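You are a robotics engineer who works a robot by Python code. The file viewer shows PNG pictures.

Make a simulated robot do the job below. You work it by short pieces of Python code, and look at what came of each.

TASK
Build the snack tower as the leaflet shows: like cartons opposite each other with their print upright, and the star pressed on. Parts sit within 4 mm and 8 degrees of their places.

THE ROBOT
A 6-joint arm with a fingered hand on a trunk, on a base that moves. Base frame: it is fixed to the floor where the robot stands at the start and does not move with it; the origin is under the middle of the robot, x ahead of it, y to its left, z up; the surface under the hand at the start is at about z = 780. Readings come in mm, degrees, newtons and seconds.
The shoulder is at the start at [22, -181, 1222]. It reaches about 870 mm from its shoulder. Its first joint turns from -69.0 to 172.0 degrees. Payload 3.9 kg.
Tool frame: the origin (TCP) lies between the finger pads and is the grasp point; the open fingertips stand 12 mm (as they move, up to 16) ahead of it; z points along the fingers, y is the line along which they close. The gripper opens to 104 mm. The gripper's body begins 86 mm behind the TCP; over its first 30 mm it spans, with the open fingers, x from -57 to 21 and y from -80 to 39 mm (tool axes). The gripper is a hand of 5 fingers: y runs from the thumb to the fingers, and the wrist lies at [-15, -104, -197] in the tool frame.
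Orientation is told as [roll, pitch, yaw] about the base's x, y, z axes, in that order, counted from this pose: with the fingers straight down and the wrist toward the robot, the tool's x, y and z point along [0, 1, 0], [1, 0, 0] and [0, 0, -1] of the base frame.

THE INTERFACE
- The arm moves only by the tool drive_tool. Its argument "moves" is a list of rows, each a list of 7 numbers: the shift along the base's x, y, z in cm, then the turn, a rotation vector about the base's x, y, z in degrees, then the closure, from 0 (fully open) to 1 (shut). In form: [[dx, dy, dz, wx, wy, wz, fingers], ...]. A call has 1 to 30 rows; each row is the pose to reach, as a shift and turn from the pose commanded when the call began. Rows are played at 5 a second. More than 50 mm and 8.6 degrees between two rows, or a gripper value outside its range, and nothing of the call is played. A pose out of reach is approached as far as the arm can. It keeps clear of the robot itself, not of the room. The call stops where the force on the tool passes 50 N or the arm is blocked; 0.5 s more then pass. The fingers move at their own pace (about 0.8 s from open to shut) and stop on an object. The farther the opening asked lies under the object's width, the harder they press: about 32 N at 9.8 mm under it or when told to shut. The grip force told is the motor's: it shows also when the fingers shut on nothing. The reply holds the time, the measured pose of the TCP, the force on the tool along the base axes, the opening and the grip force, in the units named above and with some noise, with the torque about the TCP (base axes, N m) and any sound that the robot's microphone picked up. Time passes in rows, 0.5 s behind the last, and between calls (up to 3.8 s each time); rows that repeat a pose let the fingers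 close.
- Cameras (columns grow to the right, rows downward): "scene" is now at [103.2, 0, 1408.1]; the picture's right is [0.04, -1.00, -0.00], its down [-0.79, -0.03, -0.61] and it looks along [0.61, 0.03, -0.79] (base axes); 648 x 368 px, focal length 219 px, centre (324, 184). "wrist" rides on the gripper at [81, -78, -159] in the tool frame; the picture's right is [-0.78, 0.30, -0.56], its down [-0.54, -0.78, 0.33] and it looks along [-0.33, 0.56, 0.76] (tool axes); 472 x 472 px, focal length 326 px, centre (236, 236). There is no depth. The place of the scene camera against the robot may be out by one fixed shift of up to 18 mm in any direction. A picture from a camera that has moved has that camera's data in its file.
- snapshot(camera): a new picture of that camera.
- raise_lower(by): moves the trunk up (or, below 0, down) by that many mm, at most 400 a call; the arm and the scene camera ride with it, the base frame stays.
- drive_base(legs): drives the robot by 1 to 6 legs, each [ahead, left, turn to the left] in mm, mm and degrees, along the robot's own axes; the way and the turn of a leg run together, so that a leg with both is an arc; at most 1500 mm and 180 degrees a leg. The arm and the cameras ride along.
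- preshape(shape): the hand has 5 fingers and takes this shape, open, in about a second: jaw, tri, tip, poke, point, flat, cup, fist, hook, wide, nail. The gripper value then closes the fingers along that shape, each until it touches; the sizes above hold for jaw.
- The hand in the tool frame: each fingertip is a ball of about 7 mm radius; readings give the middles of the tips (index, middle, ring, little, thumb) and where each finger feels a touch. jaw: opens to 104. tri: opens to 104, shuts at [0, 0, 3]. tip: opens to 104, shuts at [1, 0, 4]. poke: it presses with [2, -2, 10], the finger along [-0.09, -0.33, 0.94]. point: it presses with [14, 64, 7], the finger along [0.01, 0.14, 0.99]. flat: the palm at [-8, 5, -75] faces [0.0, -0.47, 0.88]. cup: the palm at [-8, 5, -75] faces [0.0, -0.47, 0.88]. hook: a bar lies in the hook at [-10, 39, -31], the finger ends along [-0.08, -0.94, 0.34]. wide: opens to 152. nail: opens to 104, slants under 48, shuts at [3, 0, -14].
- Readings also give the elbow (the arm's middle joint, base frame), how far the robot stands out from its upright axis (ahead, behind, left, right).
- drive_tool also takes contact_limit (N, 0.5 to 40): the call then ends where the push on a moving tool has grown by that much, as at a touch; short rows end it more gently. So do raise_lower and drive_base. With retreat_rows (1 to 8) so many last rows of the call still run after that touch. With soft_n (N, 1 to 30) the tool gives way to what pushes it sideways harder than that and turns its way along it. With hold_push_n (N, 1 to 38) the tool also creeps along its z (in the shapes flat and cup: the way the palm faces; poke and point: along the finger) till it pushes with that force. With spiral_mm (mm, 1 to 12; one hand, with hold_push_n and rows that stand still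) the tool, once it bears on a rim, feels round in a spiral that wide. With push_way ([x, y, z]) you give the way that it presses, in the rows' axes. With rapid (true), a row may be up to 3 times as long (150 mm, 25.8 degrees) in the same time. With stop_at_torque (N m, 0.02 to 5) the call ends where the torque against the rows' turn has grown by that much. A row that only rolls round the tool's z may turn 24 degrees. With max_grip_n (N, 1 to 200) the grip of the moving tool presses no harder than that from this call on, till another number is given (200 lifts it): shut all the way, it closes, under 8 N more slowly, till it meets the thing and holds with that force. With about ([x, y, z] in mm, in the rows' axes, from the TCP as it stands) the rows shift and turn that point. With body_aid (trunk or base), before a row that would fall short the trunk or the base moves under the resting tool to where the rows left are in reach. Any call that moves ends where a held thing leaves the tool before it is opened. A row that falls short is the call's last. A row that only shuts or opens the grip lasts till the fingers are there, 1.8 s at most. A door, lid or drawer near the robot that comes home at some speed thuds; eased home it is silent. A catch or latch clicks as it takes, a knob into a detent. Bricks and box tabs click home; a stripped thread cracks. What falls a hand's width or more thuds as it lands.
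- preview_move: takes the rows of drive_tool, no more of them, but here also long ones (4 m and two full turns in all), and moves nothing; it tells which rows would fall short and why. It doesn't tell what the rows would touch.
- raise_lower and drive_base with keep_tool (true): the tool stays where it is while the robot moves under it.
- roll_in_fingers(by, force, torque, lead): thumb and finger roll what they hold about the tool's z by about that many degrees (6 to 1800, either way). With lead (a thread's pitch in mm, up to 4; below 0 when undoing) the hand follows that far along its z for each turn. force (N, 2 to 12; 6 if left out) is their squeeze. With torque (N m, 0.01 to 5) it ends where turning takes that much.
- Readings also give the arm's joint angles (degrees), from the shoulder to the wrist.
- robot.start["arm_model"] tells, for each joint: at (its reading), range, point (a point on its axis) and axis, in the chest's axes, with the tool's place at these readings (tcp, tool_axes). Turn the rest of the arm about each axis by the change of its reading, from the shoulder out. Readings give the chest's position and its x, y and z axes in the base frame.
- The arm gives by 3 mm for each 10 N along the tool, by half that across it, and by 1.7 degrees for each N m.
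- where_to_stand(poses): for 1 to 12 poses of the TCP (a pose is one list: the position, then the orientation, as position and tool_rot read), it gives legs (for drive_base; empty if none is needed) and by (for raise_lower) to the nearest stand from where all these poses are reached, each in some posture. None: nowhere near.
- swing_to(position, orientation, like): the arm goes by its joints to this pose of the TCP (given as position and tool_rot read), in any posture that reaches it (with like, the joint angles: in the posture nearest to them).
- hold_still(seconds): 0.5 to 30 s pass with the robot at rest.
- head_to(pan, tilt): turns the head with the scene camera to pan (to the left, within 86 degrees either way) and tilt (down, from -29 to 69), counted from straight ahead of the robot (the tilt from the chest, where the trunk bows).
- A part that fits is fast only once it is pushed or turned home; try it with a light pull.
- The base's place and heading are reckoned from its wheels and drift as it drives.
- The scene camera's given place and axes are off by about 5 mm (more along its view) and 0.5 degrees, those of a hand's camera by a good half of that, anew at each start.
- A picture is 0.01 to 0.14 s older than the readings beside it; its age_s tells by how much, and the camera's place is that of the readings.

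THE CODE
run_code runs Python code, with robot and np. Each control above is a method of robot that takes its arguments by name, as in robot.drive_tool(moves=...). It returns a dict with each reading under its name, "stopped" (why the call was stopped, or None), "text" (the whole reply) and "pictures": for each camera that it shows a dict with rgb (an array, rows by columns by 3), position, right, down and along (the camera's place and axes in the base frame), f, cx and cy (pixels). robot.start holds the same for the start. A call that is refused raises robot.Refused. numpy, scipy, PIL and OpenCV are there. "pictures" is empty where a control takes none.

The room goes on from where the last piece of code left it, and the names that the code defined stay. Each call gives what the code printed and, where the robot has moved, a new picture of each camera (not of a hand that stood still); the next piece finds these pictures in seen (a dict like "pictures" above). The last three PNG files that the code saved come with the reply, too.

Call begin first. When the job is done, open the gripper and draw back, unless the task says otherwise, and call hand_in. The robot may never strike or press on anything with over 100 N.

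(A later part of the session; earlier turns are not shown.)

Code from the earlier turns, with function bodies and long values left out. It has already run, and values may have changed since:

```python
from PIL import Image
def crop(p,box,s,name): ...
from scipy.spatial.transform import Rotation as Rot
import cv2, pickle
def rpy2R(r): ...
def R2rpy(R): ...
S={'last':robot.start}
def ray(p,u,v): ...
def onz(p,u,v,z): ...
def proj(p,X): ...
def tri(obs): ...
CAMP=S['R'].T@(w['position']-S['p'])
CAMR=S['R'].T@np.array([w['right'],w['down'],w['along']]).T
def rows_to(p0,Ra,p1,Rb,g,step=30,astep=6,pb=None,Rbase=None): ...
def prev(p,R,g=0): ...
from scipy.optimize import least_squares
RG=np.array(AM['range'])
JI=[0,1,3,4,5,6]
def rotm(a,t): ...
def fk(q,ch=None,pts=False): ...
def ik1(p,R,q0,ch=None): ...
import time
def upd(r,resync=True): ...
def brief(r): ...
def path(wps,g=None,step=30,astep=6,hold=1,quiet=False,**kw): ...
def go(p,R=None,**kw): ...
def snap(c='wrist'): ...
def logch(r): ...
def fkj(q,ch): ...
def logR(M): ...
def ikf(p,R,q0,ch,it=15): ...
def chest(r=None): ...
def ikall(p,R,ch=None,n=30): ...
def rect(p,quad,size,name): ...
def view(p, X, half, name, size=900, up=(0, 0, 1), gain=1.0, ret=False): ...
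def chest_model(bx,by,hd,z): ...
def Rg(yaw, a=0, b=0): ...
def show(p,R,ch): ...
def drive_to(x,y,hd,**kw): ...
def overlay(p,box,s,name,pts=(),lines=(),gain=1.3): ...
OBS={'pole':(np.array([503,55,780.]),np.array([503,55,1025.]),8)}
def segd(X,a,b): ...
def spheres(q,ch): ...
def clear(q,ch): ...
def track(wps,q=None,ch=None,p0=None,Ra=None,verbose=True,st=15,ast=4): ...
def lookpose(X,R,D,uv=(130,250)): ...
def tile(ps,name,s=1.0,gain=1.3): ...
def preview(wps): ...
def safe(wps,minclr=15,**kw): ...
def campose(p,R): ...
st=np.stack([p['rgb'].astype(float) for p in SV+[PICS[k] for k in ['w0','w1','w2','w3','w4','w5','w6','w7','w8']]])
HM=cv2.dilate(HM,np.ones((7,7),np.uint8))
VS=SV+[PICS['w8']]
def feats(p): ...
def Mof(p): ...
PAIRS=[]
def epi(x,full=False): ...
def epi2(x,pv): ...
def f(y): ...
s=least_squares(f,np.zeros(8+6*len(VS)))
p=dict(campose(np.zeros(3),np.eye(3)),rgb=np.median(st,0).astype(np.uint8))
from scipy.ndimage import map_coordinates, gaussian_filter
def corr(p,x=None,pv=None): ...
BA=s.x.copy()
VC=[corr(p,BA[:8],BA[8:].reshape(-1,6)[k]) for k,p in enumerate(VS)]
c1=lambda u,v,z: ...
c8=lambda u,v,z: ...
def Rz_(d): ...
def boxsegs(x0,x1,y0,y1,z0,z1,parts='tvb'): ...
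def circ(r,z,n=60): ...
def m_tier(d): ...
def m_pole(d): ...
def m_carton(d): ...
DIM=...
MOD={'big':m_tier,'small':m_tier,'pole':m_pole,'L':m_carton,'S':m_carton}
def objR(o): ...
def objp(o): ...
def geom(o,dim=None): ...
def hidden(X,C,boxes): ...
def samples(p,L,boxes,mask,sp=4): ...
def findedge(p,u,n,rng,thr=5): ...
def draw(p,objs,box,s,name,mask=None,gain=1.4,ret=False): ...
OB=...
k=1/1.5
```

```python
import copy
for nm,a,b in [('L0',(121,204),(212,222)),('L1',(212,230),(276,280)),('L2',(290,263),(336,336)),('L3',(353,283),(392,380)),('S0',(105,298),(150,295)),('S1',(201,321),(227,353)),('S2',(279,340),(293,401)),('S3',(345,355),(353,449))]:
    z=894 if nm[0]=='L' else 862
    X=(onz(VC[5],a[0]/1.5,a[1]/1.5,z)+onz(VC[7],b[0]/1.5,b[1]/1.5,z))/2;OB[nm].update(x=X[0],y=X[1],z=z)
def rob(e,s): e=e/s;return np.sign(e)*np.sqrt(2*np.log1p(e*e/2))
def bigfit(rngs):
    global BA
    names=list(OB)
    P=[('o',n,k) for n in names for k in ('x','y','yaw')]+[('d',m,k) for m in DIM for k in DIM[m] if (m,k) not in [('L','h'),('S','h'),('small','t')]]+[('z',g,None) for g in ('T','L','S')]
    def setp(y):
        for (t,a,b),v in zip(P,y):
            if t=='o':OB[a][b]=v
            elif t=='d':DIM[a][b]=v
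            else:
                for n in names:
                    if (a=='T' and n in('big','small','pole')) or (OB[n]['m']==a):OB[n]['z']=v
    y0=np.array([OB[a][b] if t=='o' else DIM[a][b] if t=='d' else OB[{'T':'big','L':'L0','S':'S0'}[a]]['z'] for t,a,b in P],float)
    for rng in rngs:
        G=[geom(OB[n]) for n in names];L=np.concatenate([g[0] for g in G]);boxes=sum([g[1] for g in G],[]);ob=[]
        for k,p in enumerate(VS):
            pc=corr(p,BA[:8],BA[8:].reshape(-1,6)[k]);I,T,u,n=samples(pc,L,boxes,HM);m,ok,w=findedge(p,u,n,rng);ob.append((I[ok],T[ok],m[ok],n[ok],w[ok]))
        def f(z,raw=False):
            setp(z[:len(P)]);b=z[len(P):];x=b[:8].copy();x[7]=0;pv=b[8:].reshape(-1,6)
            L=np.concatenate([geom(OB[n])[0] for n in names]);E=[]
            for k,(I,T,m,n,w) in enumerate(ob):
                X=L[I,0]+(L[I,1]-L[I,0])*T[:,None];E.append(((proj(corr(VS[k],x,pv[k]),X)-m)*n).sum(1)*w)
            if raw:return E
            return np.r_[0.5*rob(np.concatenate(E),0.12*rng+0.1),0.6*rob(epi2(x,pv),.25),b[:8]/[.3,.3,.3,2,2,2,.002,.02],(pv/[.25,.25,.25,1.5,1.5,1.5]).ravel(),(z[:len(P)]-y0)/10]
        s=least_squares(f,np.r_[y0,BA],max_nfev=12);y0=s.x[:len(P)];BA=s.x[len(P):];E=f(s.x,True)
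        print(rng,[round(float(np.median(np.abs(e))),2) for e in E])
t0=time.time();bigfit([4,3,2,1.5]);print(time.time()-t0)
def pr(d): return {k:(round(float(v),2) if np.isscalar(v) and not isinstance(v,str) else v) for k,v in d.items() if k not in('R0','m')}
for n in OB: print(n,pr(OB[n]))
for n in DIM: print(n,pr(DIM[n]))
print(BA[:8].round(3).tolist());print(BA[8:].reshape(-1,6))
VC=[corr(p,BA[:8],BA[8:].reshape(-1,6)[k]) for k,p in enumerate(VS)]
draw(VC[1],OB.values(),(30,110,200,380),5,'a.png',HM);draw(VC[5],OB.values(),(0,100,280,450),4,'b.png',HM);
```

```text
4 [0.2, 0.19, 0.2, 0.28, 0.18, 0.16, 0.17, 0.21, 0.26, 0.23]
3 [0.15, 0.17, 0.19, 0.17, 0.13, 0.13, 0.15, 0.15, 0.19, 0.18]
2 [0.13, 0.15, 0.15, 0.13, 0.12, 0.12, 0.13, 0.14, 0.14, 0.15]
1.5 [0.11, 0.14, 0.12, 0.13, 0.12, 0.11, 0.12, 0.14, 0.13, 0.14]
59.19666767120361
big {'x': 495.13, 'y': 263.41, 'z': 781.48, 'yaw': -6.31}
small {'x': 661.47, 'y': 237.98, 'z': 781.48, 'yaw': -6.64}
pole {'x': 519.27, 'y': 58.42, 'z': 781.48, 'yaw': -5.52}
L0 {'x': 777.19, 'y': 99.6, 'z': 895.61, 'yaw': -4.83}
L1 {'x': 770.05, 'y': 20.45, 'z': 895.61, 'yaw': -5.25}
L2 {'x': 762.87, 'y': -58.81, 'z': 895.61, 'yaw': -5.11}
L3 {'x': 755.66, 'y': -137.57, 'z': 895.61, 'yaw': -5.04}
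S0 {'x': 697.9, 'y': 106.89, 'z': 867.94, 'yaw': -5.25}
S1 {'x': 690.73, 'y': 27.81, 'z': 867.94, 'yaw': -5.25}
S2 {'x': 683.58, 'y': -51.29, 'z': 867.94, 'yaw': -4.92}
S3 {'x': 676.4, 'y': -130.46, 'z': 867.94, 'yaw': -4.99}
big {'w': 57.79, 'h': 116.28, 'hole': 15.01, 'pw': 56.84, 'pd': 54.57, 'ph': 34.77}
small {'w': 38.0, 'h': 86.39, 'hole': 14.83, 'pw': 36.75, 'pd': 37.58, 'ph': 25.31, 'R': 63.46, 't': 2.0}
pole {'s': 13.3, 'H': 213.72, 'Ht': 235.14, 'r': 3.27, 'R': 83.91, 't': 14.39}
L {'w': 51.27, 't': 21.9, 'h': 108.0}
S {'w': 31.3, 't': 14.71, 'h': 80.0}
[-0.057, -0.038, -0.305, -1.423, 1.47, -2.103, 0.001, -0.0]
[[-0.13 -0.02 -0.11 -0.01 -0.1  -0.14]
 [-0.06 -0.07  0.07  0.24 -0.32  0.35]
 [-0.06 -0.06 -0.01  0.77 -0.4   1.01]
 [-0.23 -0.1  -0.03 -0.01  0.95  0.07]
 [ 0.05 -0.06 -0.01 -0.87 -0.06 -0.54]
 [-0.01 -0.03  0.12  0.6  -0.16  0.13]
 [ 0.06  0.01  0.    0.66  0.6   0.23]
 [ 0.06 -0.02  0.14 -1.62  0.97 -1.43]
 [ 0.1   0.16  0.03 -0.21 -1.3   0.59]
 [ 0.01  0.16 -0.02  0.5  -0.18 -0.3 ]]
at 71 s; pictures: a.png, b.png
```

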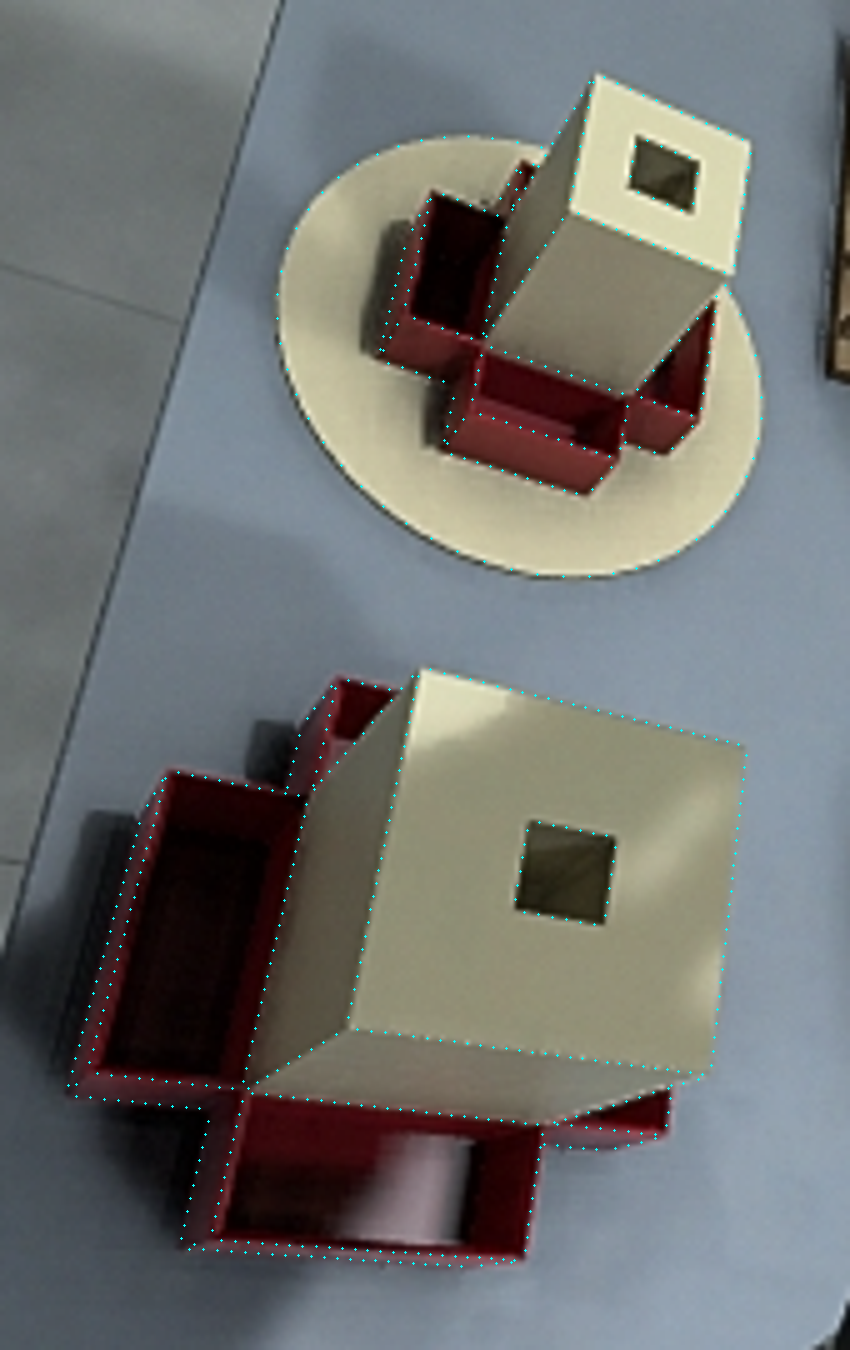

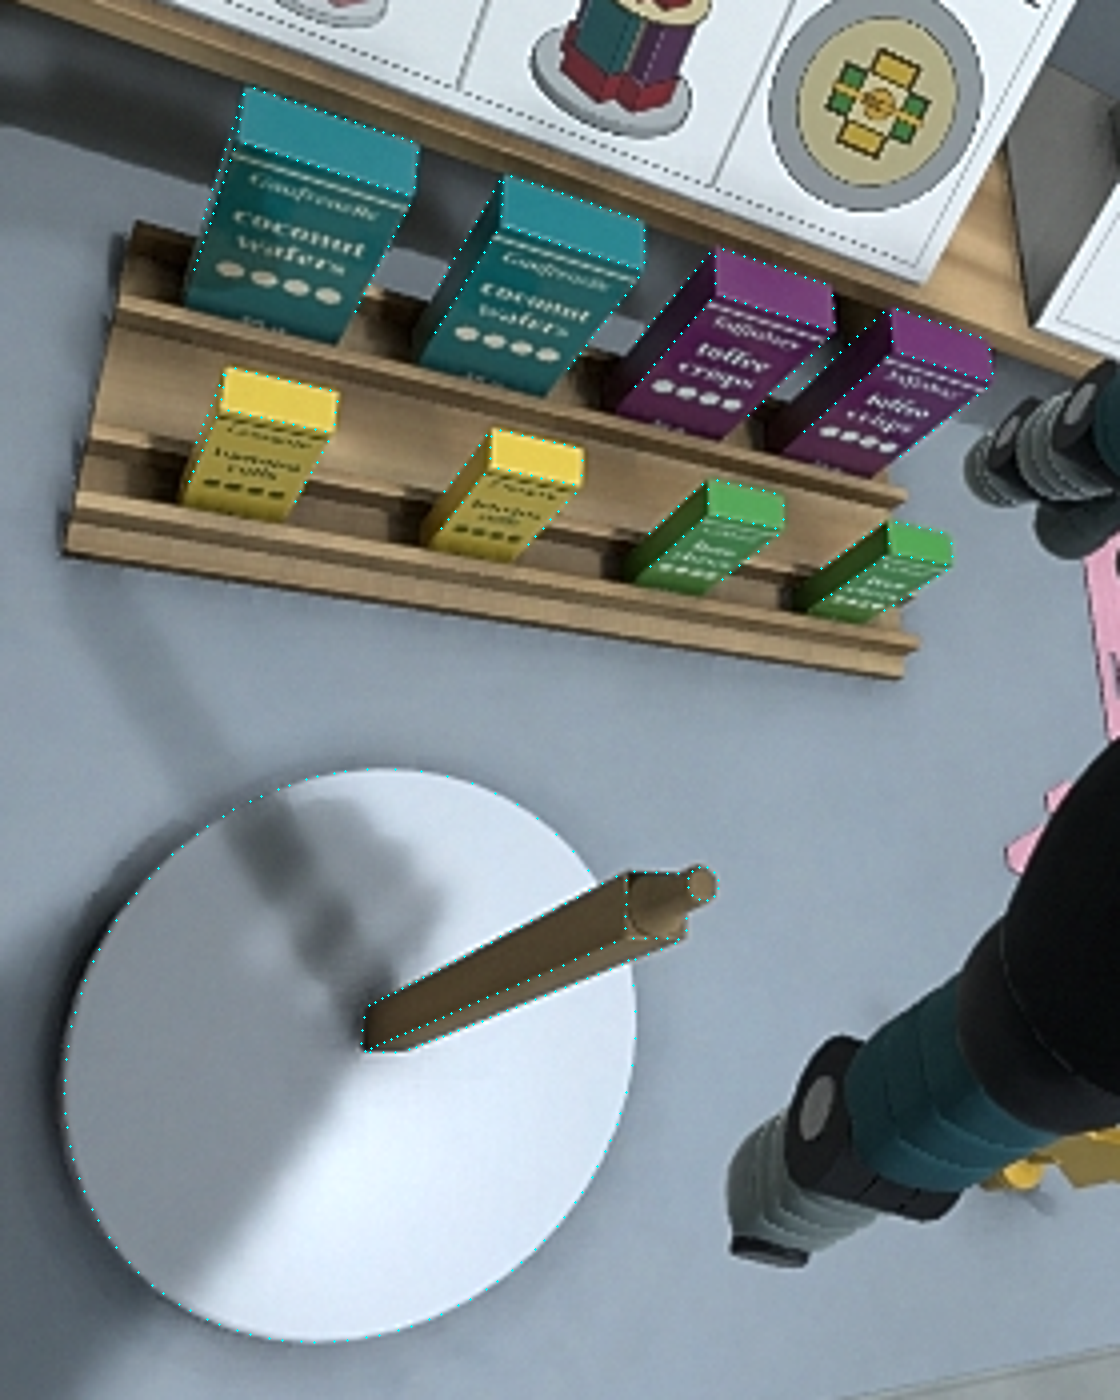

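```python
HE=BA[:8].copy();HE[7]=0
CAMR0,CAMP0=CAMR.copy(),CAMP.copy()
u_,s_,v_=np.linalg.svd(CAMR0);CAMR0=u_@v_
OBS['pole']=(np.array([519.3,58.4,780.]),np.array([519.3,58.4,1017.]),8)
def base_ok(bx,by):
    # distance of the base centre from the table's outline (front-left corner at 425,345; turned by -6 deg)
    d=Rz_(6)@[bx-422,by-345,0];dx=max(-d[0],0);dy=max(d[1],0)
    return np.hypot(dx,dy)>325 and by<1330-0.12*bx-380
def evalpose(p,R,ch,seed):
    q,e,s=ikf(np.array(p,float),R,seed,ch,40)
    if e>1: return -99,q
    m=np.minimum(q-RG[:,0],RG[:,1]-q)[JI].min()
    return min(m,(q[1]+7)*1.5,(s-20)*0.7,(clear(q,ch)[0]-10),(85-q[1]),(q[3]-25)),q
SEEDS=[np.array(x,float) for x in ([10,20,0,100,0,-70,0],[0,15,0,100,-45,-60,120],[25,30,0,70,60,-90,-80])]
def search(poses,stands,top=5,seeds=SEEDS):
    out=[]
    for st in stands:
        if not base_ok(st[0],st[1]):continue
        ch=chest_model(*st)
        for sd in seeds:
            q=sd;sc=99;Q=[]
            for p,R in poses:
                s,q=evalpose(p,R,ch,q);sc=min(sc,s);Q.append(q)
                if sc<0:break
            if sc>=0: out.append((sc,st,Q));break
    out.sort(key=lambda t:-t[0])
    for sc,st,Q in out[:top]: print(round(sc,1),st,[np.round(q[JI]).astype(int).tolist() for q in Q])
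    return out
import itertools
t0=time.time()
for a in (45,60):
    R=Rg(-96,a);print(a)
    poses=[([495,263,875],R),([495,263,1130],R),([519,58,1130],R),([519,58,890],R)]
    search(poses,list(itertools.product([-100,-30,40,100],[500,600,700],[-30,-15,0,15],[1350])),seeds=SEEDS[1:2])
print(time.time()-t0)
```

```text
45
15.9 (-100, 600, 15, 1350) [[8, 14, 70, -42, -61, 143], [19, 23, 105, -27, -97, 114], [6, 61, 90, 9, -75, 131], [14, 35, 48, -24, -41, 140]]
14.9 (100, 700, -15, 1350) [[-2, 3, 87, -42, -45, 118], [14, 3, 122, -28, -88, 86], [21, 38, 95, 4, -71, 98], [17, 24, 58, -19, -32, 111]]
14.1 (-100, 500, 15, 1350) [[12, 2, 68, -54, -65, 144], [25, 3, 102, -47, -95, 108], [15, 43, 98, -7, -89, 123], [11, 27, 62, -30, -54, 141]]
8.7 (40, 700, -15, 1350) [[8, 1, 75, -46, -44, 120], [22, -1, 110, -32, -84, 86], [34, 27, 81, -4, -68, 91], [31, 19, 39, -29, -25, 115]]
8.6 (-30, 600, 0, 1350) [[7, 0, 74, -53, -55, 133], [22, -1, 108, -42, -89, 96], [22, 36, 93, -7, -79, 108], [17, 23, 56, -30, -41, 129]]
60
5.6 (40, 600, 0, 1350) [[-9, 3, 82, -70, -44, 161], [3, -2, 125, -45, -74, 107], [-11, 59, 110, -7, -66, 150], [-2, 28, 66, -50, -32, 166]]
4.7 (-30, 600, 0, 1350) [[3, 2, 69, -71, -43, 162], [13, -1, 111, -46, -72, 110], [13, 38, 96, -13, -64, 126], [13, 24, 49, -58, -27, 167]]
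2.6 (-100, 500, 15, 1350) [[8, 3, 63, -70, -56, 168], [17, 2, 104, -53, -81, 122], [5, 45, 100, -16, -76, 141], [7, 26, 56, -51, -43, 169]]
0.9306192398071289
at 71 s; pictures: none, as the robot has not moved
```

```python
CAMR=CAMR0@Rot.from_rotvec(HE[:3]/57.3).as_matrix();CAMP=CAMP0+CAMR0@HE[3:6]
def cam(p):
    o=corr(p,HE);u_,s_,v_=np.linalg.svd(Mof(o));M=u_@v_;o.update(right=M[:,0],down=M[:,1],along=M[:,2]);return o
def toolof(c):
    R=Mof(c)@CAMR.T;return c['position']-R@CAMP,R
def movecam(c,x,piv):
    Rm=Rot.from_rotvec(np.radians(x[:3])).as_matrix();M=Rm@Mof(c);o=dict(c)
    o.update(position=piv+Rm@(c['position']-piv)+x[3:6],right=M[:,0],down=M[:,1],along=M[:,2]);return o
def gradimg(p):
    sm=gaussian_filter(p['rgb'].astype(np.float32),(1.0,1.0,0))
    return np.gradient(sm,axis=1),np.gradient(sm,axis=0)
def escore(G,u,n):
    H,W=G[0].shape[:2];i=np.clip(u[:,1].astype(int),0,H-1);j=np.clip(u[:,0].astype(int),0,W-1)
    return np.minimum(np.linalg.norm(G[0][i,j]*n[:,:1]+G[1][i,j]*n[:,1:],axis=1),12).mean()
def localize(c,objs,mask,occ=(),coarse=0,sig=(0.3,2.0),rngs=(4,3,2,1.5),verbose=True):
    G=[geom(o) for o in objs];L=np.concatenate([g[0] for g in G]);boxes=sum([g[1] for g in G],[])+sum([geom(o)[1] for o in occ],[])
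    c['sm']=gaussian_filter(c['rgb'].astype(np.float32),(0.5,0.5,0))
    piv=toolof(c)[0];x=np.zeros(6);sg=np.array([sig[0]]*3+[sig[1]]*3,float)
    if coarse:
        I,T,u,n=samples(c,L,boxes,mask);X=L[I,0]+(L[I,1]-L[I,0])*T[:,None];GI=gradimg(c);best=[]
        for a in np.arange(-2,2.1,0.5):
            for dx in np.arange(-coarse,coarse+.1,1.5):
                for dy in np.arange(-coarse,coarse+.1,1.5):
                    xx=np.array([0,0,a,dx,dy,0]);best.append((escore(GI,proj(movecam(c,xx,piv),X),n),a,dx,dy))
        b=max(best);x=np.array([0,0,b[1],b[2],b[3],0.]);sg[2]=2;sg[3:5]=20
    for rng in rngs:
        I,T,u,n=samples(movecam(c,x,piv),L,boxes,mask,sp=3);m,ok,w=findedge(c,u,n,rng)
        X=(L[I,0]+(L[I,1]-L[I,0])*T[:,None])[ok];m=m[ok];n=n[ok];w=w[ok]
        e=lambda x:((proj(movecam(c,x,piv),X)-m)*n).sum(1)*w
        x=least_squares(lambda x:np.r_[0.4*rob(e(x),0.12*rng+0.1),x/sg],x).x
    if verbose: print('  loc rot',x[:3].round(2),'shift',x[3:].round(2),'n',len(X),'med',round(float(np.median(np.abs(e(x)))),2),'in',round(float((np.abs(e(x))<.5).mean()),2))
    return movecam(c,x,piv),x,piv
def rebase(x,piv):
    # true = piv+Rz(x2)(reported-piv)+shift  -> put the objects into the reported frame
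    Rm=Rz_(-x[2])
    for o in OB.values():
        q=piv+Rm@(objp(o)-piv-np.r_[x[3:5],0]);o['x'],o['y']=q[:2];o['yaw']-=x[2]
    P=objp(OB['pole']);OBS['pole']=(P,P+[0,0,236],8)
def meas(r=None):
    r=S['last'] if r is None else r;return np.array(r['position']),rpy2R(r['tool_rot'])
def rv(R): return Rot.from_matrix(R).as_rotvec(degrees=True)
def nudge(dp,dr=(0,0,0),hold=2,**kw):
    return path([(S['p']+np.array(dp,float),Rot.from_rotvec(np.radians(dr)).as_matrix()@S['R'])],hold=hold,**kw)
c,x,piv=localize(cam(snap()),list(OB.values()),HM)
c,x,piv=localize(cam(snap()),[OB['pole']],HM)
c,x,piv=localize(cam(snap()),list(OB.values()),HM,coarse=12)
R=Rg(-96,45);poses=[([495,263,875],R),([495,263,1130],R),([519,58,1130],R),([519,58,890],R)]
search(poses,list(itertools.product([-60,-30,0,30,60,90],[550,580,610,640,670,700],[-15,-10,-5,0,5,10],[1350])),seeds=SEEDS[1:2]);
```

```text
loc rot [0.1  0.14 0.02] shift [-0.71 -0.91 -0.02] n 641 med 0.13 in 0.89
  loc rot [0.12 0.11 0.1 ] shift [-0.41 -0.7  -0.84] n 151 med 0.14 in 0.91
  loc rot [0.1  0.14 0.02] shift [-0.71 -0.92 -0.02] n 641 med 0.13 in 0.89
22.0 (0, 670, 0, 1350) [[3, 10, 79, -43, -53, 132], [16, 16, 115, -26, -93, 102], [15, 50, 91, 6, -71, 114], [16, 31, 52, -23, -34, 128]]
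21.5 (60, 700, -5, 1350) [[-4, 11, 86, -40, -51, 128], [10, 20, 122, -21, -93, 101], [9, 55, 96, 11, -68, 116], [12, 32, 57, -18, -33, 123]]
20.6 (60, 670, -5, 1350) [[-4, 7, 87, -44, -52, 128], [12, 11, 123, -29, -93, 96], [8, 53, 101, 8, -72, 117], [9, 30, 64, -20, -37, 125]]
20.5 (-30, 670, 5, 1350) [[4, 14, 76, -40, -55, 136], [15, 24, 112, -22, -95, 109], [11, 57, 89, 9, -69, 120], [16, 34, 47, -22, -33, 132]]
20.1 (-30, 640, 5, 1350) [[4, 10, 78, -44, -57, 136], [17, 17, 113, -29, -95, 105], [11, 54, 93, 6, -74, 121], [13, 32, 54, -24, -38, 133]]
at 71 s; pictures: none, as the robot has not moved
```

```python
safe([([540,60,1130],Rg(-20,10)),([500,73,1130],Rg(-96,45))])
r=drive_to(30,670,-2)
r=robot.preshape(shape='tri');S['last']=r;print(r['text'])
```

```text
stop: None | p [499.7, 73.8, 1128.8] rot [44.5, 0.3, -95.9] F [0.4, -0.1, 0.0] M [0.01, -0.01, 0.0] gap 103.5 grip 0.1 q [12.2, 16.9, 0.0, 121.3, -26.1, -96.9, 101.7]
stop: None | p [476.8, 245.0, 1128.8] rot [44.7, 0.0, -98.8] F [0.3, 0.7, 0.5] M [0.0, -0.02, 0.01] gap 103.5 grip 0.1 q [12.0, 16.8, 0.0, 121.3, -26.6, -96.4, 101.6]
base [32.3, 668.9, -2.4]
t: 80.8
position: [478.4, 244.4, 1129.9]
tool_rot: [44.7, 0.0, -98.9]
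contact_force: [0.3, 0.6, 1.3]
moment: [-0.03, -0.01, -0.01]
finger_gap: 102.2
grip_force: 0.1
shape: tri
fingertips: [[8.2, 57.5, 3.7], [-8.9, 58.7, 4.2], [-24.9, -6.8, -50.7], [-36.5, -8.7, -55.3], [-0.2, -58.6, 2.0]]
joint angles: [12.0, 16.7, 0.0, 121.3, -26.7, -96.4, 101.6]
elbow: [125.7, 391.7, 1045.6]
trunk travel left (down, up): [-452.0, 5.0]
robot x, y, heading: [32.3, 668.9, -2.4]
stands out: [483.0, 300.0, 289.0, 481.0]
chest position: [3.5, 670.4, 1348.9]
chest axes: [[0.9991, -0.0422, -0.0007], [0.0422, 0.9991, 0.0027], [0.0005, -0.0027, 1.0]]
head pan, tilt: [-25.0, 52.0]
at 81 s; pictures: scene, wrist
```

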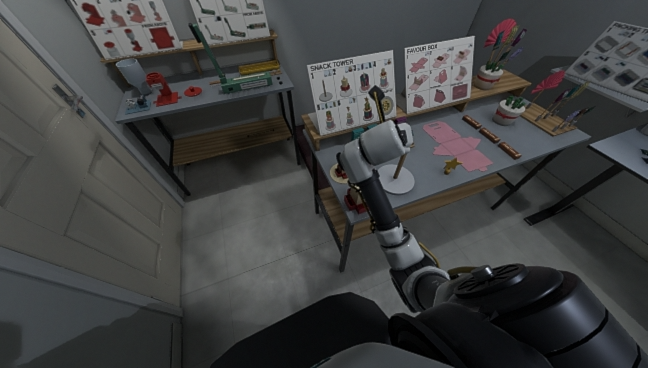

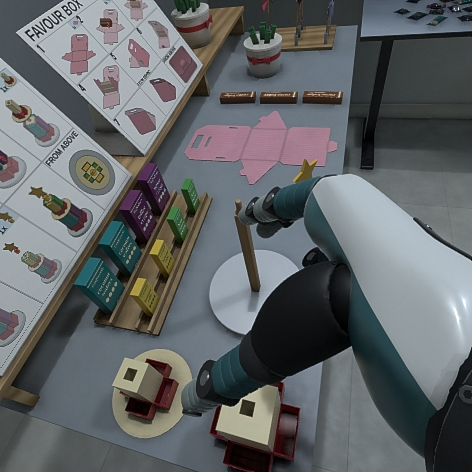

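```python
c,x,piv=localize(cam(seen['wrist']),list(OB.values()),HM,coarse=15);rebase(x,piv)
c,x,piv=localize(cam(seen['wrist']),list(OB.values()),HM)
draw(c,OB.values(),(50,140,350,472),3,'a.png',HM)
for n in ('big','pole'):print(pr(OB[n]))
```

```text
loc rot [-0.01  0.03 -0.09] shift [-2.59 -1.04  0.33] n 753 med 0.11 in 0.9
  loc rot [-0.01  0.03  0.  ] shift [-0.   -0.    0.33] n 753 med 0.11 in 0.9
{'x': 497.69, 'y': 264.47, 'z': 781.48, 'yaw': -6.22}
{'x': 522.17, 'y': 59.52, 'z': 781.48, 'yaw': -5.43}
at 81 s; pictures: a.png
```

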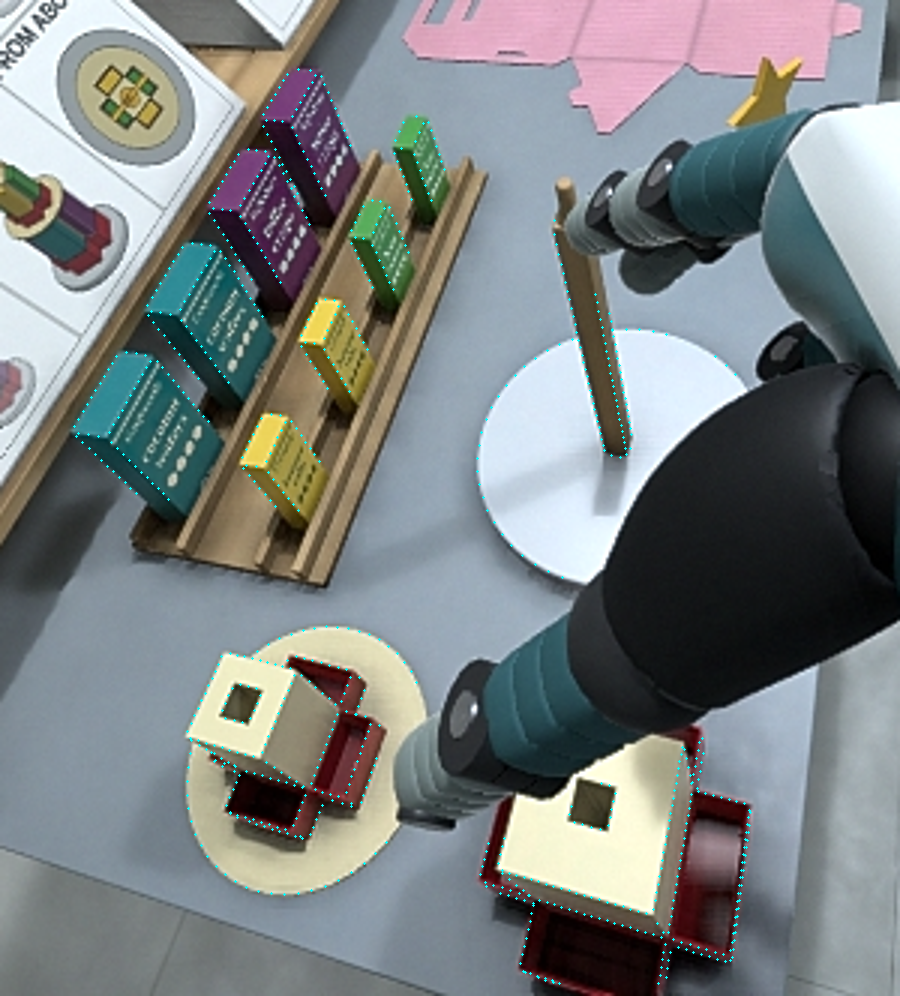

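```python
o=OB['big'];R=Rg(o['yaw']-90,45);G=objp(o)+[0,0,116.3-22];Pg=G-R@[0,0,3];out=Rz_(o['yaw'])@[-1,0,0]
safe([(Pg+25*out+[0,0,70],R)])
c,x,piv=localize(cam(snap()),list(OB.values()),HM)
safe([(Pg+10*out+[0,0,20],R),(Pg,R)],step=12)
def servo(pt,Rt,objs,mask,n=3,tol=0.6,rtol=0.3,occ=(),gain=1.0):
    for i in range(n+1):
        c,x,piv=localize(cam(snap()),objs,mask,occ=occ,verbose=False);p,R=toolof(c)
        dp=pt-p;dr=rv(Rt@R.T);print('  servo err',dp,dr,'| loc',x)
        if (np.abs(dp).max()<tol and np.abs(dr).max()<rtol) or i==n:break
        assert np.linalg.norm(dp)<10
        nudge(dp*gain,dr*gain,quiet=True)
    return c
c=servo(Pg,R,list(OB.values()),HM,n=2)
draw(c,OB.values(),(0,100,400,472),2.5,'a.png',HM);
```

```text
stop: None | p [473.0, 263.9, 947.1] rot [44.9, 0.0, -96.1] F [-0.9, -0.7, -0.2] M [0.0, -0.01, -0.02] gap 102.2 grip 0.1 q [-4.2, 9.3, 0.0, 102.5, -36.8, -65.4, 118.8]
  loc rot [-0.08  0.09 -0.11] shift [ 0.95 -0.38  1.37] n 1093 med 0.14 in 0.91
stop: None | p [496.2, 264.2, 878.0] rot [44.8, -0.1, -96.2] F [-0.3, -0.5, 0.0] M [-0.02, 0.02, -0.02] gap 102.2 grip 0.0 q [-0.7, 7.7, 0.0, 84.9, -43.4, -54.2, 128.7]
  servo err [-4.02  2.56 -0.69] [-0.13 -0.09 -0.05] | loc [-0.06 -0.12 -0.04  1.61 -1.95  0.59]
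  servo err [ 0.3  -0.18 -1.11] [ 0.02  0.45 -0.07] | loc [-0.14 -0.04 -0.03  0.33 -1.8   1.79]
  servo err [-0.02  0.09  1.04] [ 0.18 -0.3  -0.07] | loc [-0.05 -0.11 -0.04  1.87 -1.83  1.74]
at 86 s; pictures: scene, wrist, a.png
```

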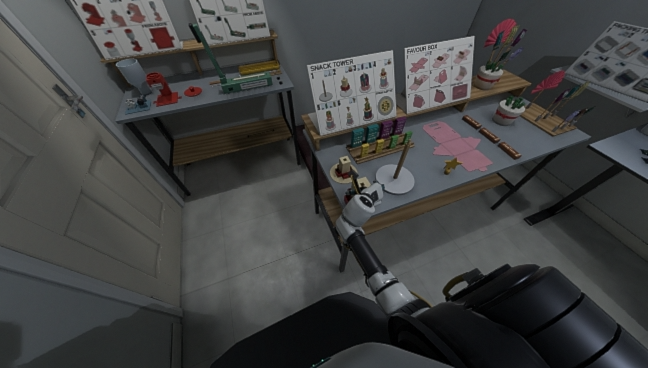

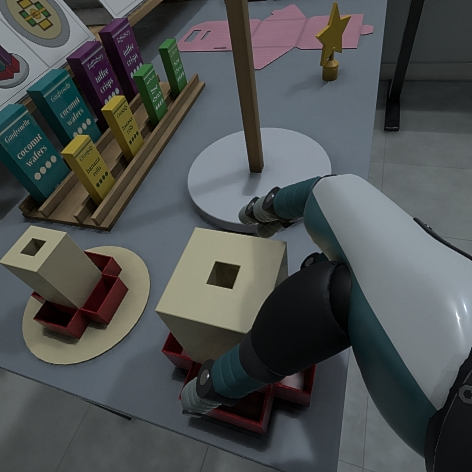

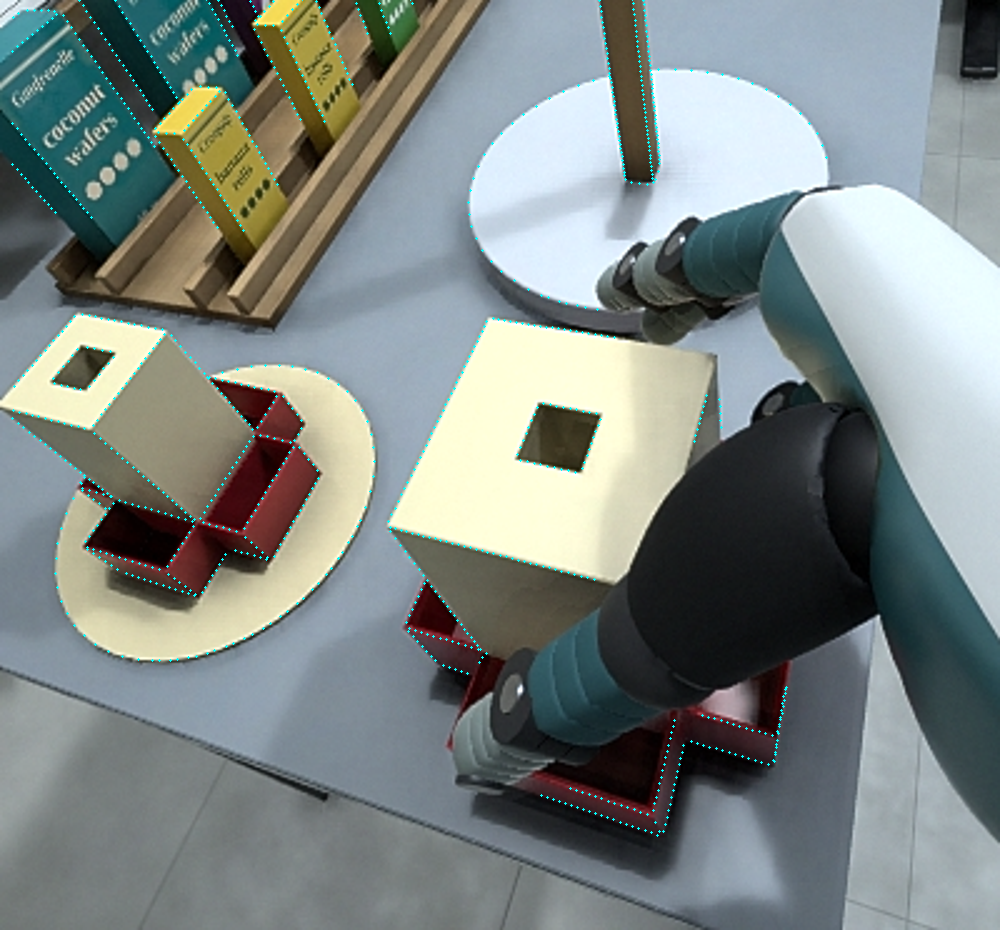

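```python
def grip(g,n=3,**kw):
    S['g']=g;r=robot.drive_tool(moves=[[0,0,0,0,0,0,float(g)]]*n,**kw);S['last']=r;return r
r=grip(0.35,2,max_grip_n=15);print(r['finger_gap'],r['fingertips'])
r=grip(1.0,4,max_grip_n=15);print(r['text'])
```

```text
67.7 [[9.3, 40.2, 3.6], [-9.1, 40.4, 3.1], [-24.9, -7.0, -55.2], [-36.1, -8.0, -62.4], [-0.4, -42.0, 3.2]]
t: 89.5
position: [493.0, 266.0, 875.4]
tool_rot: [44.7, -0.3, -96.1]
contact_force: [-0.3, 0.3, 0.5]
mean force: [-0.04, 0.11, -0.09]
moment: [0.0, -0.02, 0.02]
finger_gap: 51.3
grip_force: 15.7
shape: tri
fingertips: [[9.3, 32.7, 4.0], [-9.0, 32.3, 4.0], [-24.9, -6.2, -63.5], [-36.3, -6.4, -69.0], [-0.5, -35.2, 3.4]]
touch: [[9.1, 27.7, 3.1], [-9.1, 28.1, 4.0], -, -, [0.2, -30.8, 3.4]]
joint angles: [-1.3, 7.4, 0.0, 85.3, -44.2, -54.2, 128.9]
elbow: [54.4, 447.3, 1022.4]
joints allow a turn about the tool's z of: [70.0, -70.0]
trunk travel left (down, up): [-452.0, 5.0]
robot x, y, heading: [32.3, 668.9, -2.4]
stands out: [496.0, 300.0, 289.0, 450.0]
chest position: [2.9, 670.1, 1348.4]
chest axes: [[0.9991, -0.0422, -0.0004], [0.0422, 0.9991, 0.0025], [0.0003, -0.0025, 1.0]]
head pan, tilt: [-25.0, 52.0]
at 90 s; pictures: scene, wrist
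```

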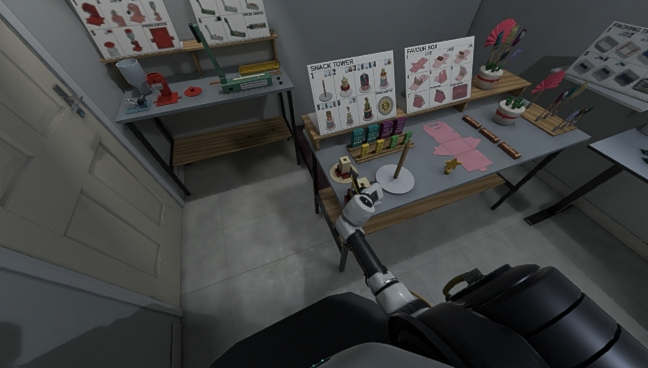

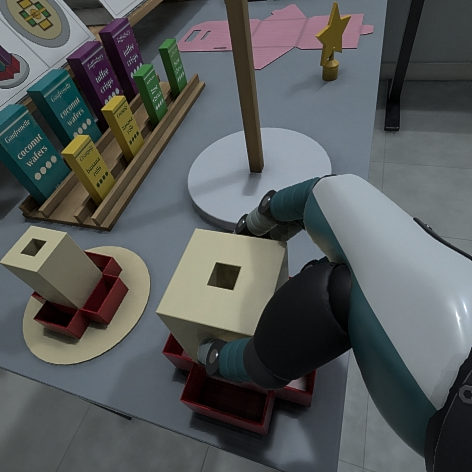

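```python
def polymask(*polys,d=5):
    M=np.zeros((472,472),np.uint8)
    for P in polys: cv2.fillPoly(M,[np.array(P,np.int32)],1)
    return cv2.dilate(M,np.ones((d,d),np.uint8))
HMB=polymask([(232,232),(240,215),(268,190),(315,175),(360,172),(420,215),(472,245),(472,472),(425,472),(380,415),(348,352),(300,375),(270,392),(220,378),(196,365),(198,342),(220,338),(250,336),(262,300),(290,275),(305,255),(318,250),(303,230),(285,240),(245,240)])
def fitobj(c,o,mask,occ=(),sig=(3,3),rngs=(4,3,2,1.5),pivz=0,verbose=True,free=None):
    # 6-dof refit of one object; returns a copy whose attitude is in R0
    c['sm']=gaussian_filter(c['rgb'].astype(np.float32),(0.5,0.5,0))
    R=objR(o);t=objp(o);piv=t+R@[0,0,pivz];sg=np.array([sig[0]]*3+[sig[1]]*3,float) if len(sig)==2 else np.array(sig,float)
    def mk(x):
        Rm=Rot.from_rotvec(np.radians(x[:3])).as_matrix();q=piv+Rm@(t-piv)+x[3:]
        return dict(m=o['m'],x=q[0],y=q[1],z=q[2],yaw=0,R0=Rm@R)
    x=np.zeros(6);ob=sum([geom(a)[1] for a in occ],[]);L0=MOD[o['m']](DIM[o['m']])[0]
    for rng in rngs:
        L,B=geom(mk(x));I,T,u,n=samples(c,L,B+ob,mask,sp=2.5);m,ok,w=findedge(c,u,n,rng)
        X=(L0[I,0]+(L0[I,1]-L0[I,0])*T[:,None])[ok];m=m[ok];n=n[ok];w=w[ok]
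        def e(x):
            a=mk(x);return ((proj(c,X@a['R0'].T+objp(a))-m)*n).sum(1)*w
        s=least_squares(lambda x:np.r_[0.4*rob(e(x),0.12*rng+0.1),x/sg],x);x=s.x
    if verbose: print('  obj rot',x[:3].round(2),'shift',x[3:].round(2),'sd',np.sqrt(np.diag(np.linalg.inv(s.jac.T@s.jac))).round(2),'n',len(X),'med',round(float(np.median(np.abs(e(x)))),2),'in',round(float((np.abs(e(x))<.5).mean()),2))
    return mk(x)
def toheld(c,o):
    p,R=toolof(c);return dict(m=o['m'],t=R.T@(objp(o)-p),R=R.T@objR(o))
def fromheld(c,h):
    p,R=toolof(c);q=p+R@h['t'];return dict(m=h['m'],x=q[0],y=q[1],z=q[2],yaw=0,R0=R@h['R'])
def eul(o): return Rot.from_matrix(objR(o)).as_euler('xyz',degrees=True)
stat=lambda *ex:[o for n,o in OB.items() if n not in ex]
c,x,piv=localize(cam(seen['wrist']),stat('big'),HMB,occ=[OB['big']])
o=fitobj(c,OB['big'],HMB,pivz=94);H=toheld(c,o);print(objp(o),eul(o))
r=safe([(S['p']+[0,0,30],S['R'])],step=8,hold=4);print(r.get('mean force'))
c=cam(snap());c,x,piv=localize(c,stat('big'),HMB,occ=[fromheld(c,H)])
o=fitobj(c,fromheld(c,H),HMB,pivz=94);H=toheld(c,o);print(objp(o),eul(o))
draw(c,[o],(130,200,350,460),3.5,'a.png',HMB);
```

```text
loc rot [-0.02 -0.12 -0.03] shift [ 1.72 -1.81  1.8 ] n 1056 med 0.14 in 0.91
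  obj rot [0.17 0.1  0.54] shift [-0.43  0.49 -0.32] sd [0.05 0.07 0.09 0.07 0.08 0.2 ] n 363 med 0.14 in 0.93
[497.1  265.23 781.16] [ 0.15  0.11 -5.68]
stop: None | p [492.1, 268.0, 907.0] rot [44.7, -0.3, -96.1] F [0.4, -0.1, -0.1] M [-0.03, 0.02, 0.01] gap 50.8 grip 15.7 q [-1.7, 7.6, 0.0, 91.8, -41.2, -58.8, 123.8]
[-0.11, 0.12, -0.62]
  loc rot [-0.09 -0.06 -0.07] shift [-0.08 -1.05  0.98] n 1002 med 0.14 in 0.92
  obj rot [ 0.16  0.08 -0.04] shift [-0.02  0.07  0.15] sd [0.05 0.07 0.09 0.07 0.08 0.19] n 362 med 0.15 in 0.9
[495.23 266.54 811.75] [ 0.28  0.22 -5.7 ]
at 91 s; pictures: scene, wrist, a.png
```

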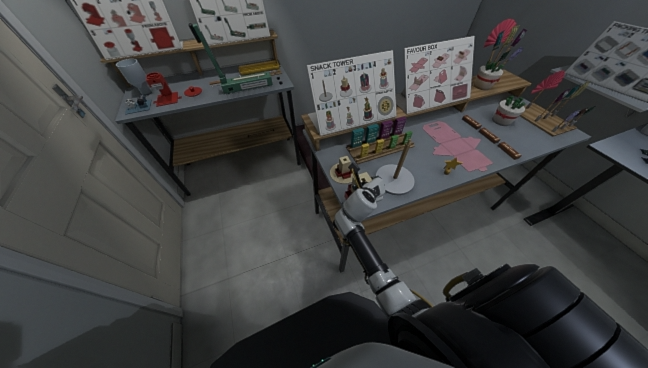

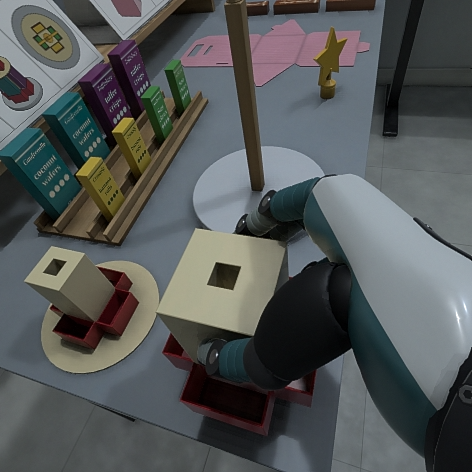

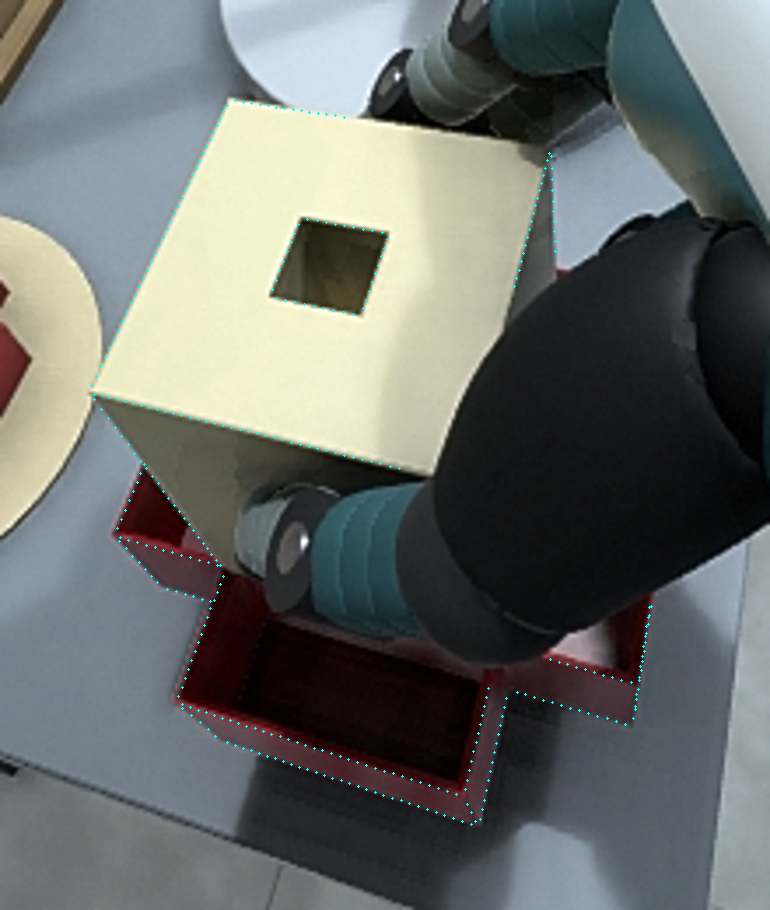

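```python
def tool_for(h,pos,Ro):
    R=Ro@h['R'].T;return np.array(pos,float)-R@h['t'],R
def look_held(objs,mask,pivz=0,verbose=False,refit=True,coarse=0,sig=(3,3)):
    global H
    c=cam(snap());c,x,piv=localize(c,objs,mask,occ=[fromheld(c,H)],verbose=verbose,coarse=coarse)
    o=fromheld(c,H)
    if refit: o=fitobj(c,o,mask,occ=objs,pivz=pivz,verbose=verbose,sig=sig);H=toheld(c,o)
    return c,o,x
def servo_held(pos,Ro,objs,mask,n=3,tol=0.5,rtol=0.4,pivz=0,ref=(0,0,0),gain=1.0,ztol=2,**kw):
    for i in range(n+1):
        c,o,x=look_held(objs,mask,pivz,**kw)
        e=np.array(pos)+Ro@ref-objp(o)-objR(o)@ref;er=rv(Ro@objR(o).T);print('  held err',e,er,'| loc',x)
        if (np.abs(e[:2]).max()<tol and abs(e[2])<ztol and np.abs(er).max()<rtol) or i==n:break
        p,R=toolof(c);pt,Rt=tool_for(H,pos,Ro);assert np.linalg.norm(pt-p)<14
        nudge((pt-p)*gain,rv(Rt@R.T)*gain,quiet=True)
    return c,o
po=OB['pole'];Ro=Rz_(po['yaw']);PX=np.array([po['x'],po['y'],0])
pt,Rt=tool_for(H,PX+[0,0,1040],Ro)
safe([(np.r_[S['p'][:2],pt[2]],S['R']),(pt,Rt)],step=25)
c,o=servo_held(PX+[0,0,1030],Ro,stat('big'),HMB,pivz=94,verbose=True)
draw(c,stat('big')+[o],(0,100,400,472),2.5,'a.png',HMB);
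```

```text
stop: None | p [523.5, 54.8, 1137.3] rot [45.1, -0.3, -96.0] F [-0.4, 0.5, -0.1] M [0.0, 0.0, -0.01] gap 50.3 grip 15.2 q [13.0, 51.1, 0.0, 97.2, 6.6, -74.3, 114.3]
  loc rot [-0.05 -0.04  0.03] shift [1.67 0.39 1.12] n 310 med 0.1 in 0.98
  obj rot [-0.58 -0.48 -0.07] shift [ 0.16  0.07 -0.11] sd [0.05 0.07 0.09 0.07 0.08 0.18] n 362 med 0.11 in 0.9
  held err [ -6.1    4.9  -11.69] [0.33 0.57 0.24] | loc [-0.05 -0.04  0.03  1.67  0.39  1.12]
  loc rot [-0.04  0.01  0.02] shift [ 1.28 -0.16  0.19] n 317 med 0.12 in 0.96
  obj rot [0.   0.02 0.01] shift [ 0.   -0.01 -0.07] sd [0.05 0.06 0.09 0.07 0.08 0.18] n 361 med 0.1 in 0.89
  held err [ 0.12 -1.    0.4 ] [ 0.12  0.17 -0.24] | loc [-0.04  0.01  0.02  1.28 -0.16  0.19]
  loc rot [-0.04  0.01  0.02] shift [ 1.26 -0.11  0.15] n 315 med 0.12 in 0.96
  obj rot [ 0.02 -0.02 -0.  ] shift [0.02 0.01 0.01] sd [0.05 0.06 0.09 0.07 0.08 0.18] n 363 med 0.1 in 0.88
  held err [-0.13 -1.07  0.41] [ 0.06  0.16 -0.24] | loc [-0.04  0.01  0.02  1.26 -0.11  0.15]
  loc rot [-0.01  0.05  0.02] shift [1.36 0.77 0.02] n 317 med 0.11 in 0.96
  obj rot [ 0.77 -0.25 -0.71] shift [0.36 0.04 0.41] sd [0.05 0.07 0.08 0.07 0.07 0.18] n 364 med 0.11 in 0.87
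  held err [ 0.21 -1.85 -0.31] [-1.03 -0.08  0.94] | loc [-0.01  0.05  0.02  1.36  0.77  0.02]
at 98 s; pictures: scene, wrist, a.png
```

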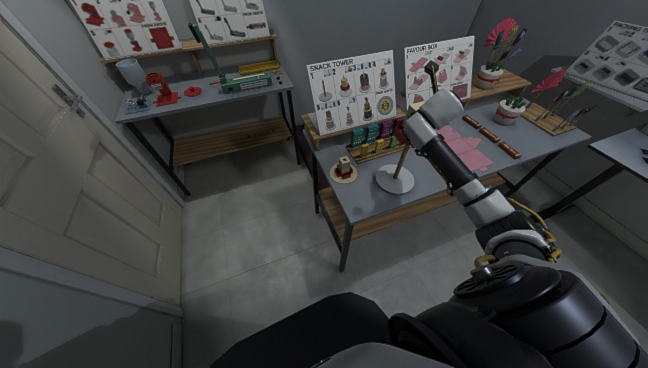

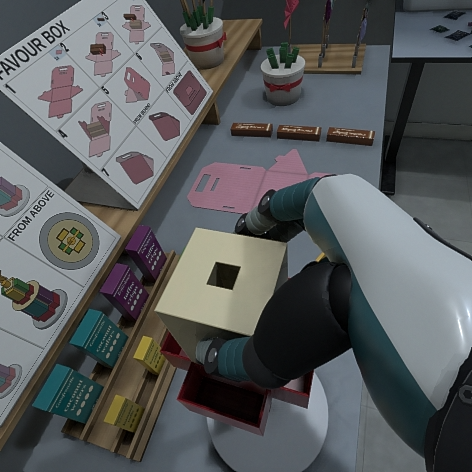

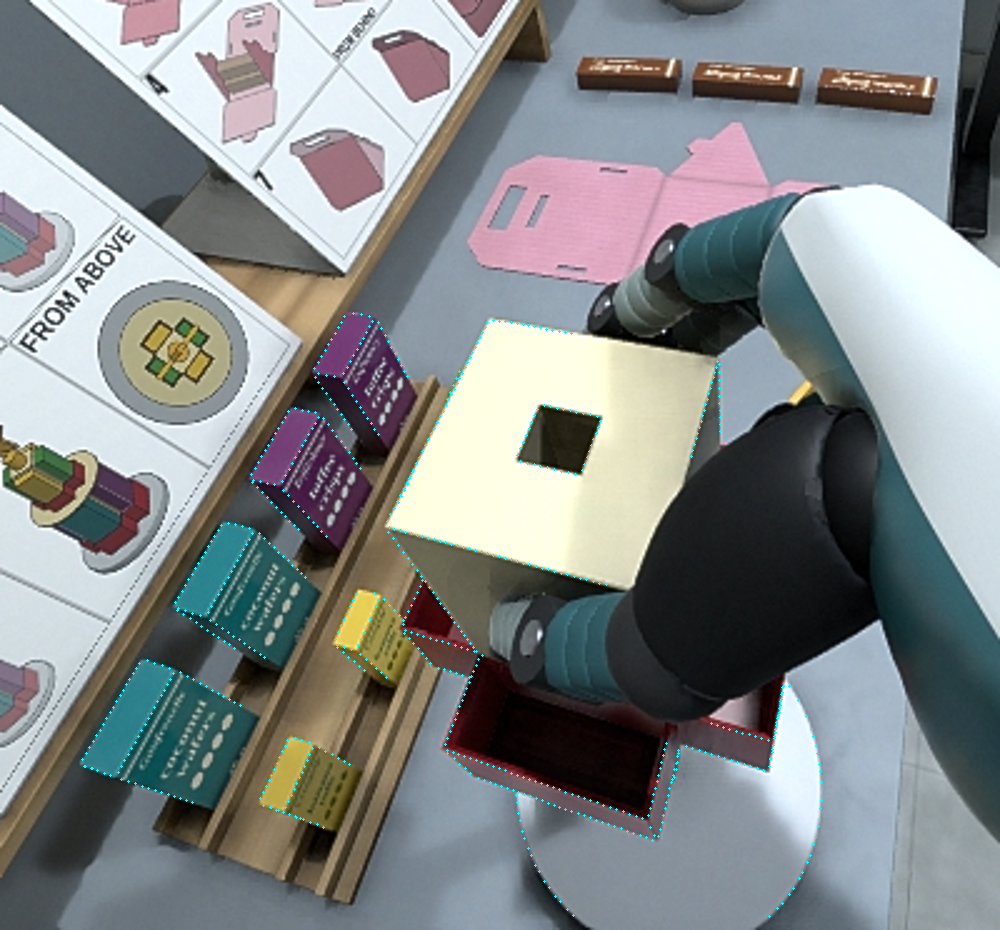

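```python
c,o=servo_held(PX+[0,0,1024],Ro,stat('big'),HMB,pivz=94,n=2,tol=0.8,rtol=0.6)
r=nudge([0,0,-20],step=4,contact_limit=4)
c,o=servo_held(PX+[0,0,1003],Ro,stat('big'),HMB,pivz=94,n=0)
print(S['last']['contact_force'],S['last'].get('mean force'))
```

```text
held err [ 0.22 -1.86 -6.32] [-1.03 -0.08  0.95] | loc [-0.01  0.05  0.02  1.36  0.79  0.03]
  held err [ 0.3  -0.35  0.77] [ 0.41 -0.25 -0.45] | loc [-0.12  0.12  0.02  0.59 -0.34  0.75]
stop: None | p [517.8, 59.7, 1099.3] rot [44.0, -1.0, -95.0] F [-1.1, 0.3, -0.5] M [-0.02, 0.01, -0.01] gap 50.2 grip 15.1 q [8.8, 49.1, 0.0, 96.1, 3.7, -70.3, 115.6]
  held err [1.11 0.24 0.17] [ 0.67 -0.15 -0.78] | loc [-0.06  0.04 -0.02  1.04 -0.33  0.63]
[-1.1, 0.3, -0.5] [0.02, 0.11, -1.01]
at 100 s; pictures: scene, wrist
```

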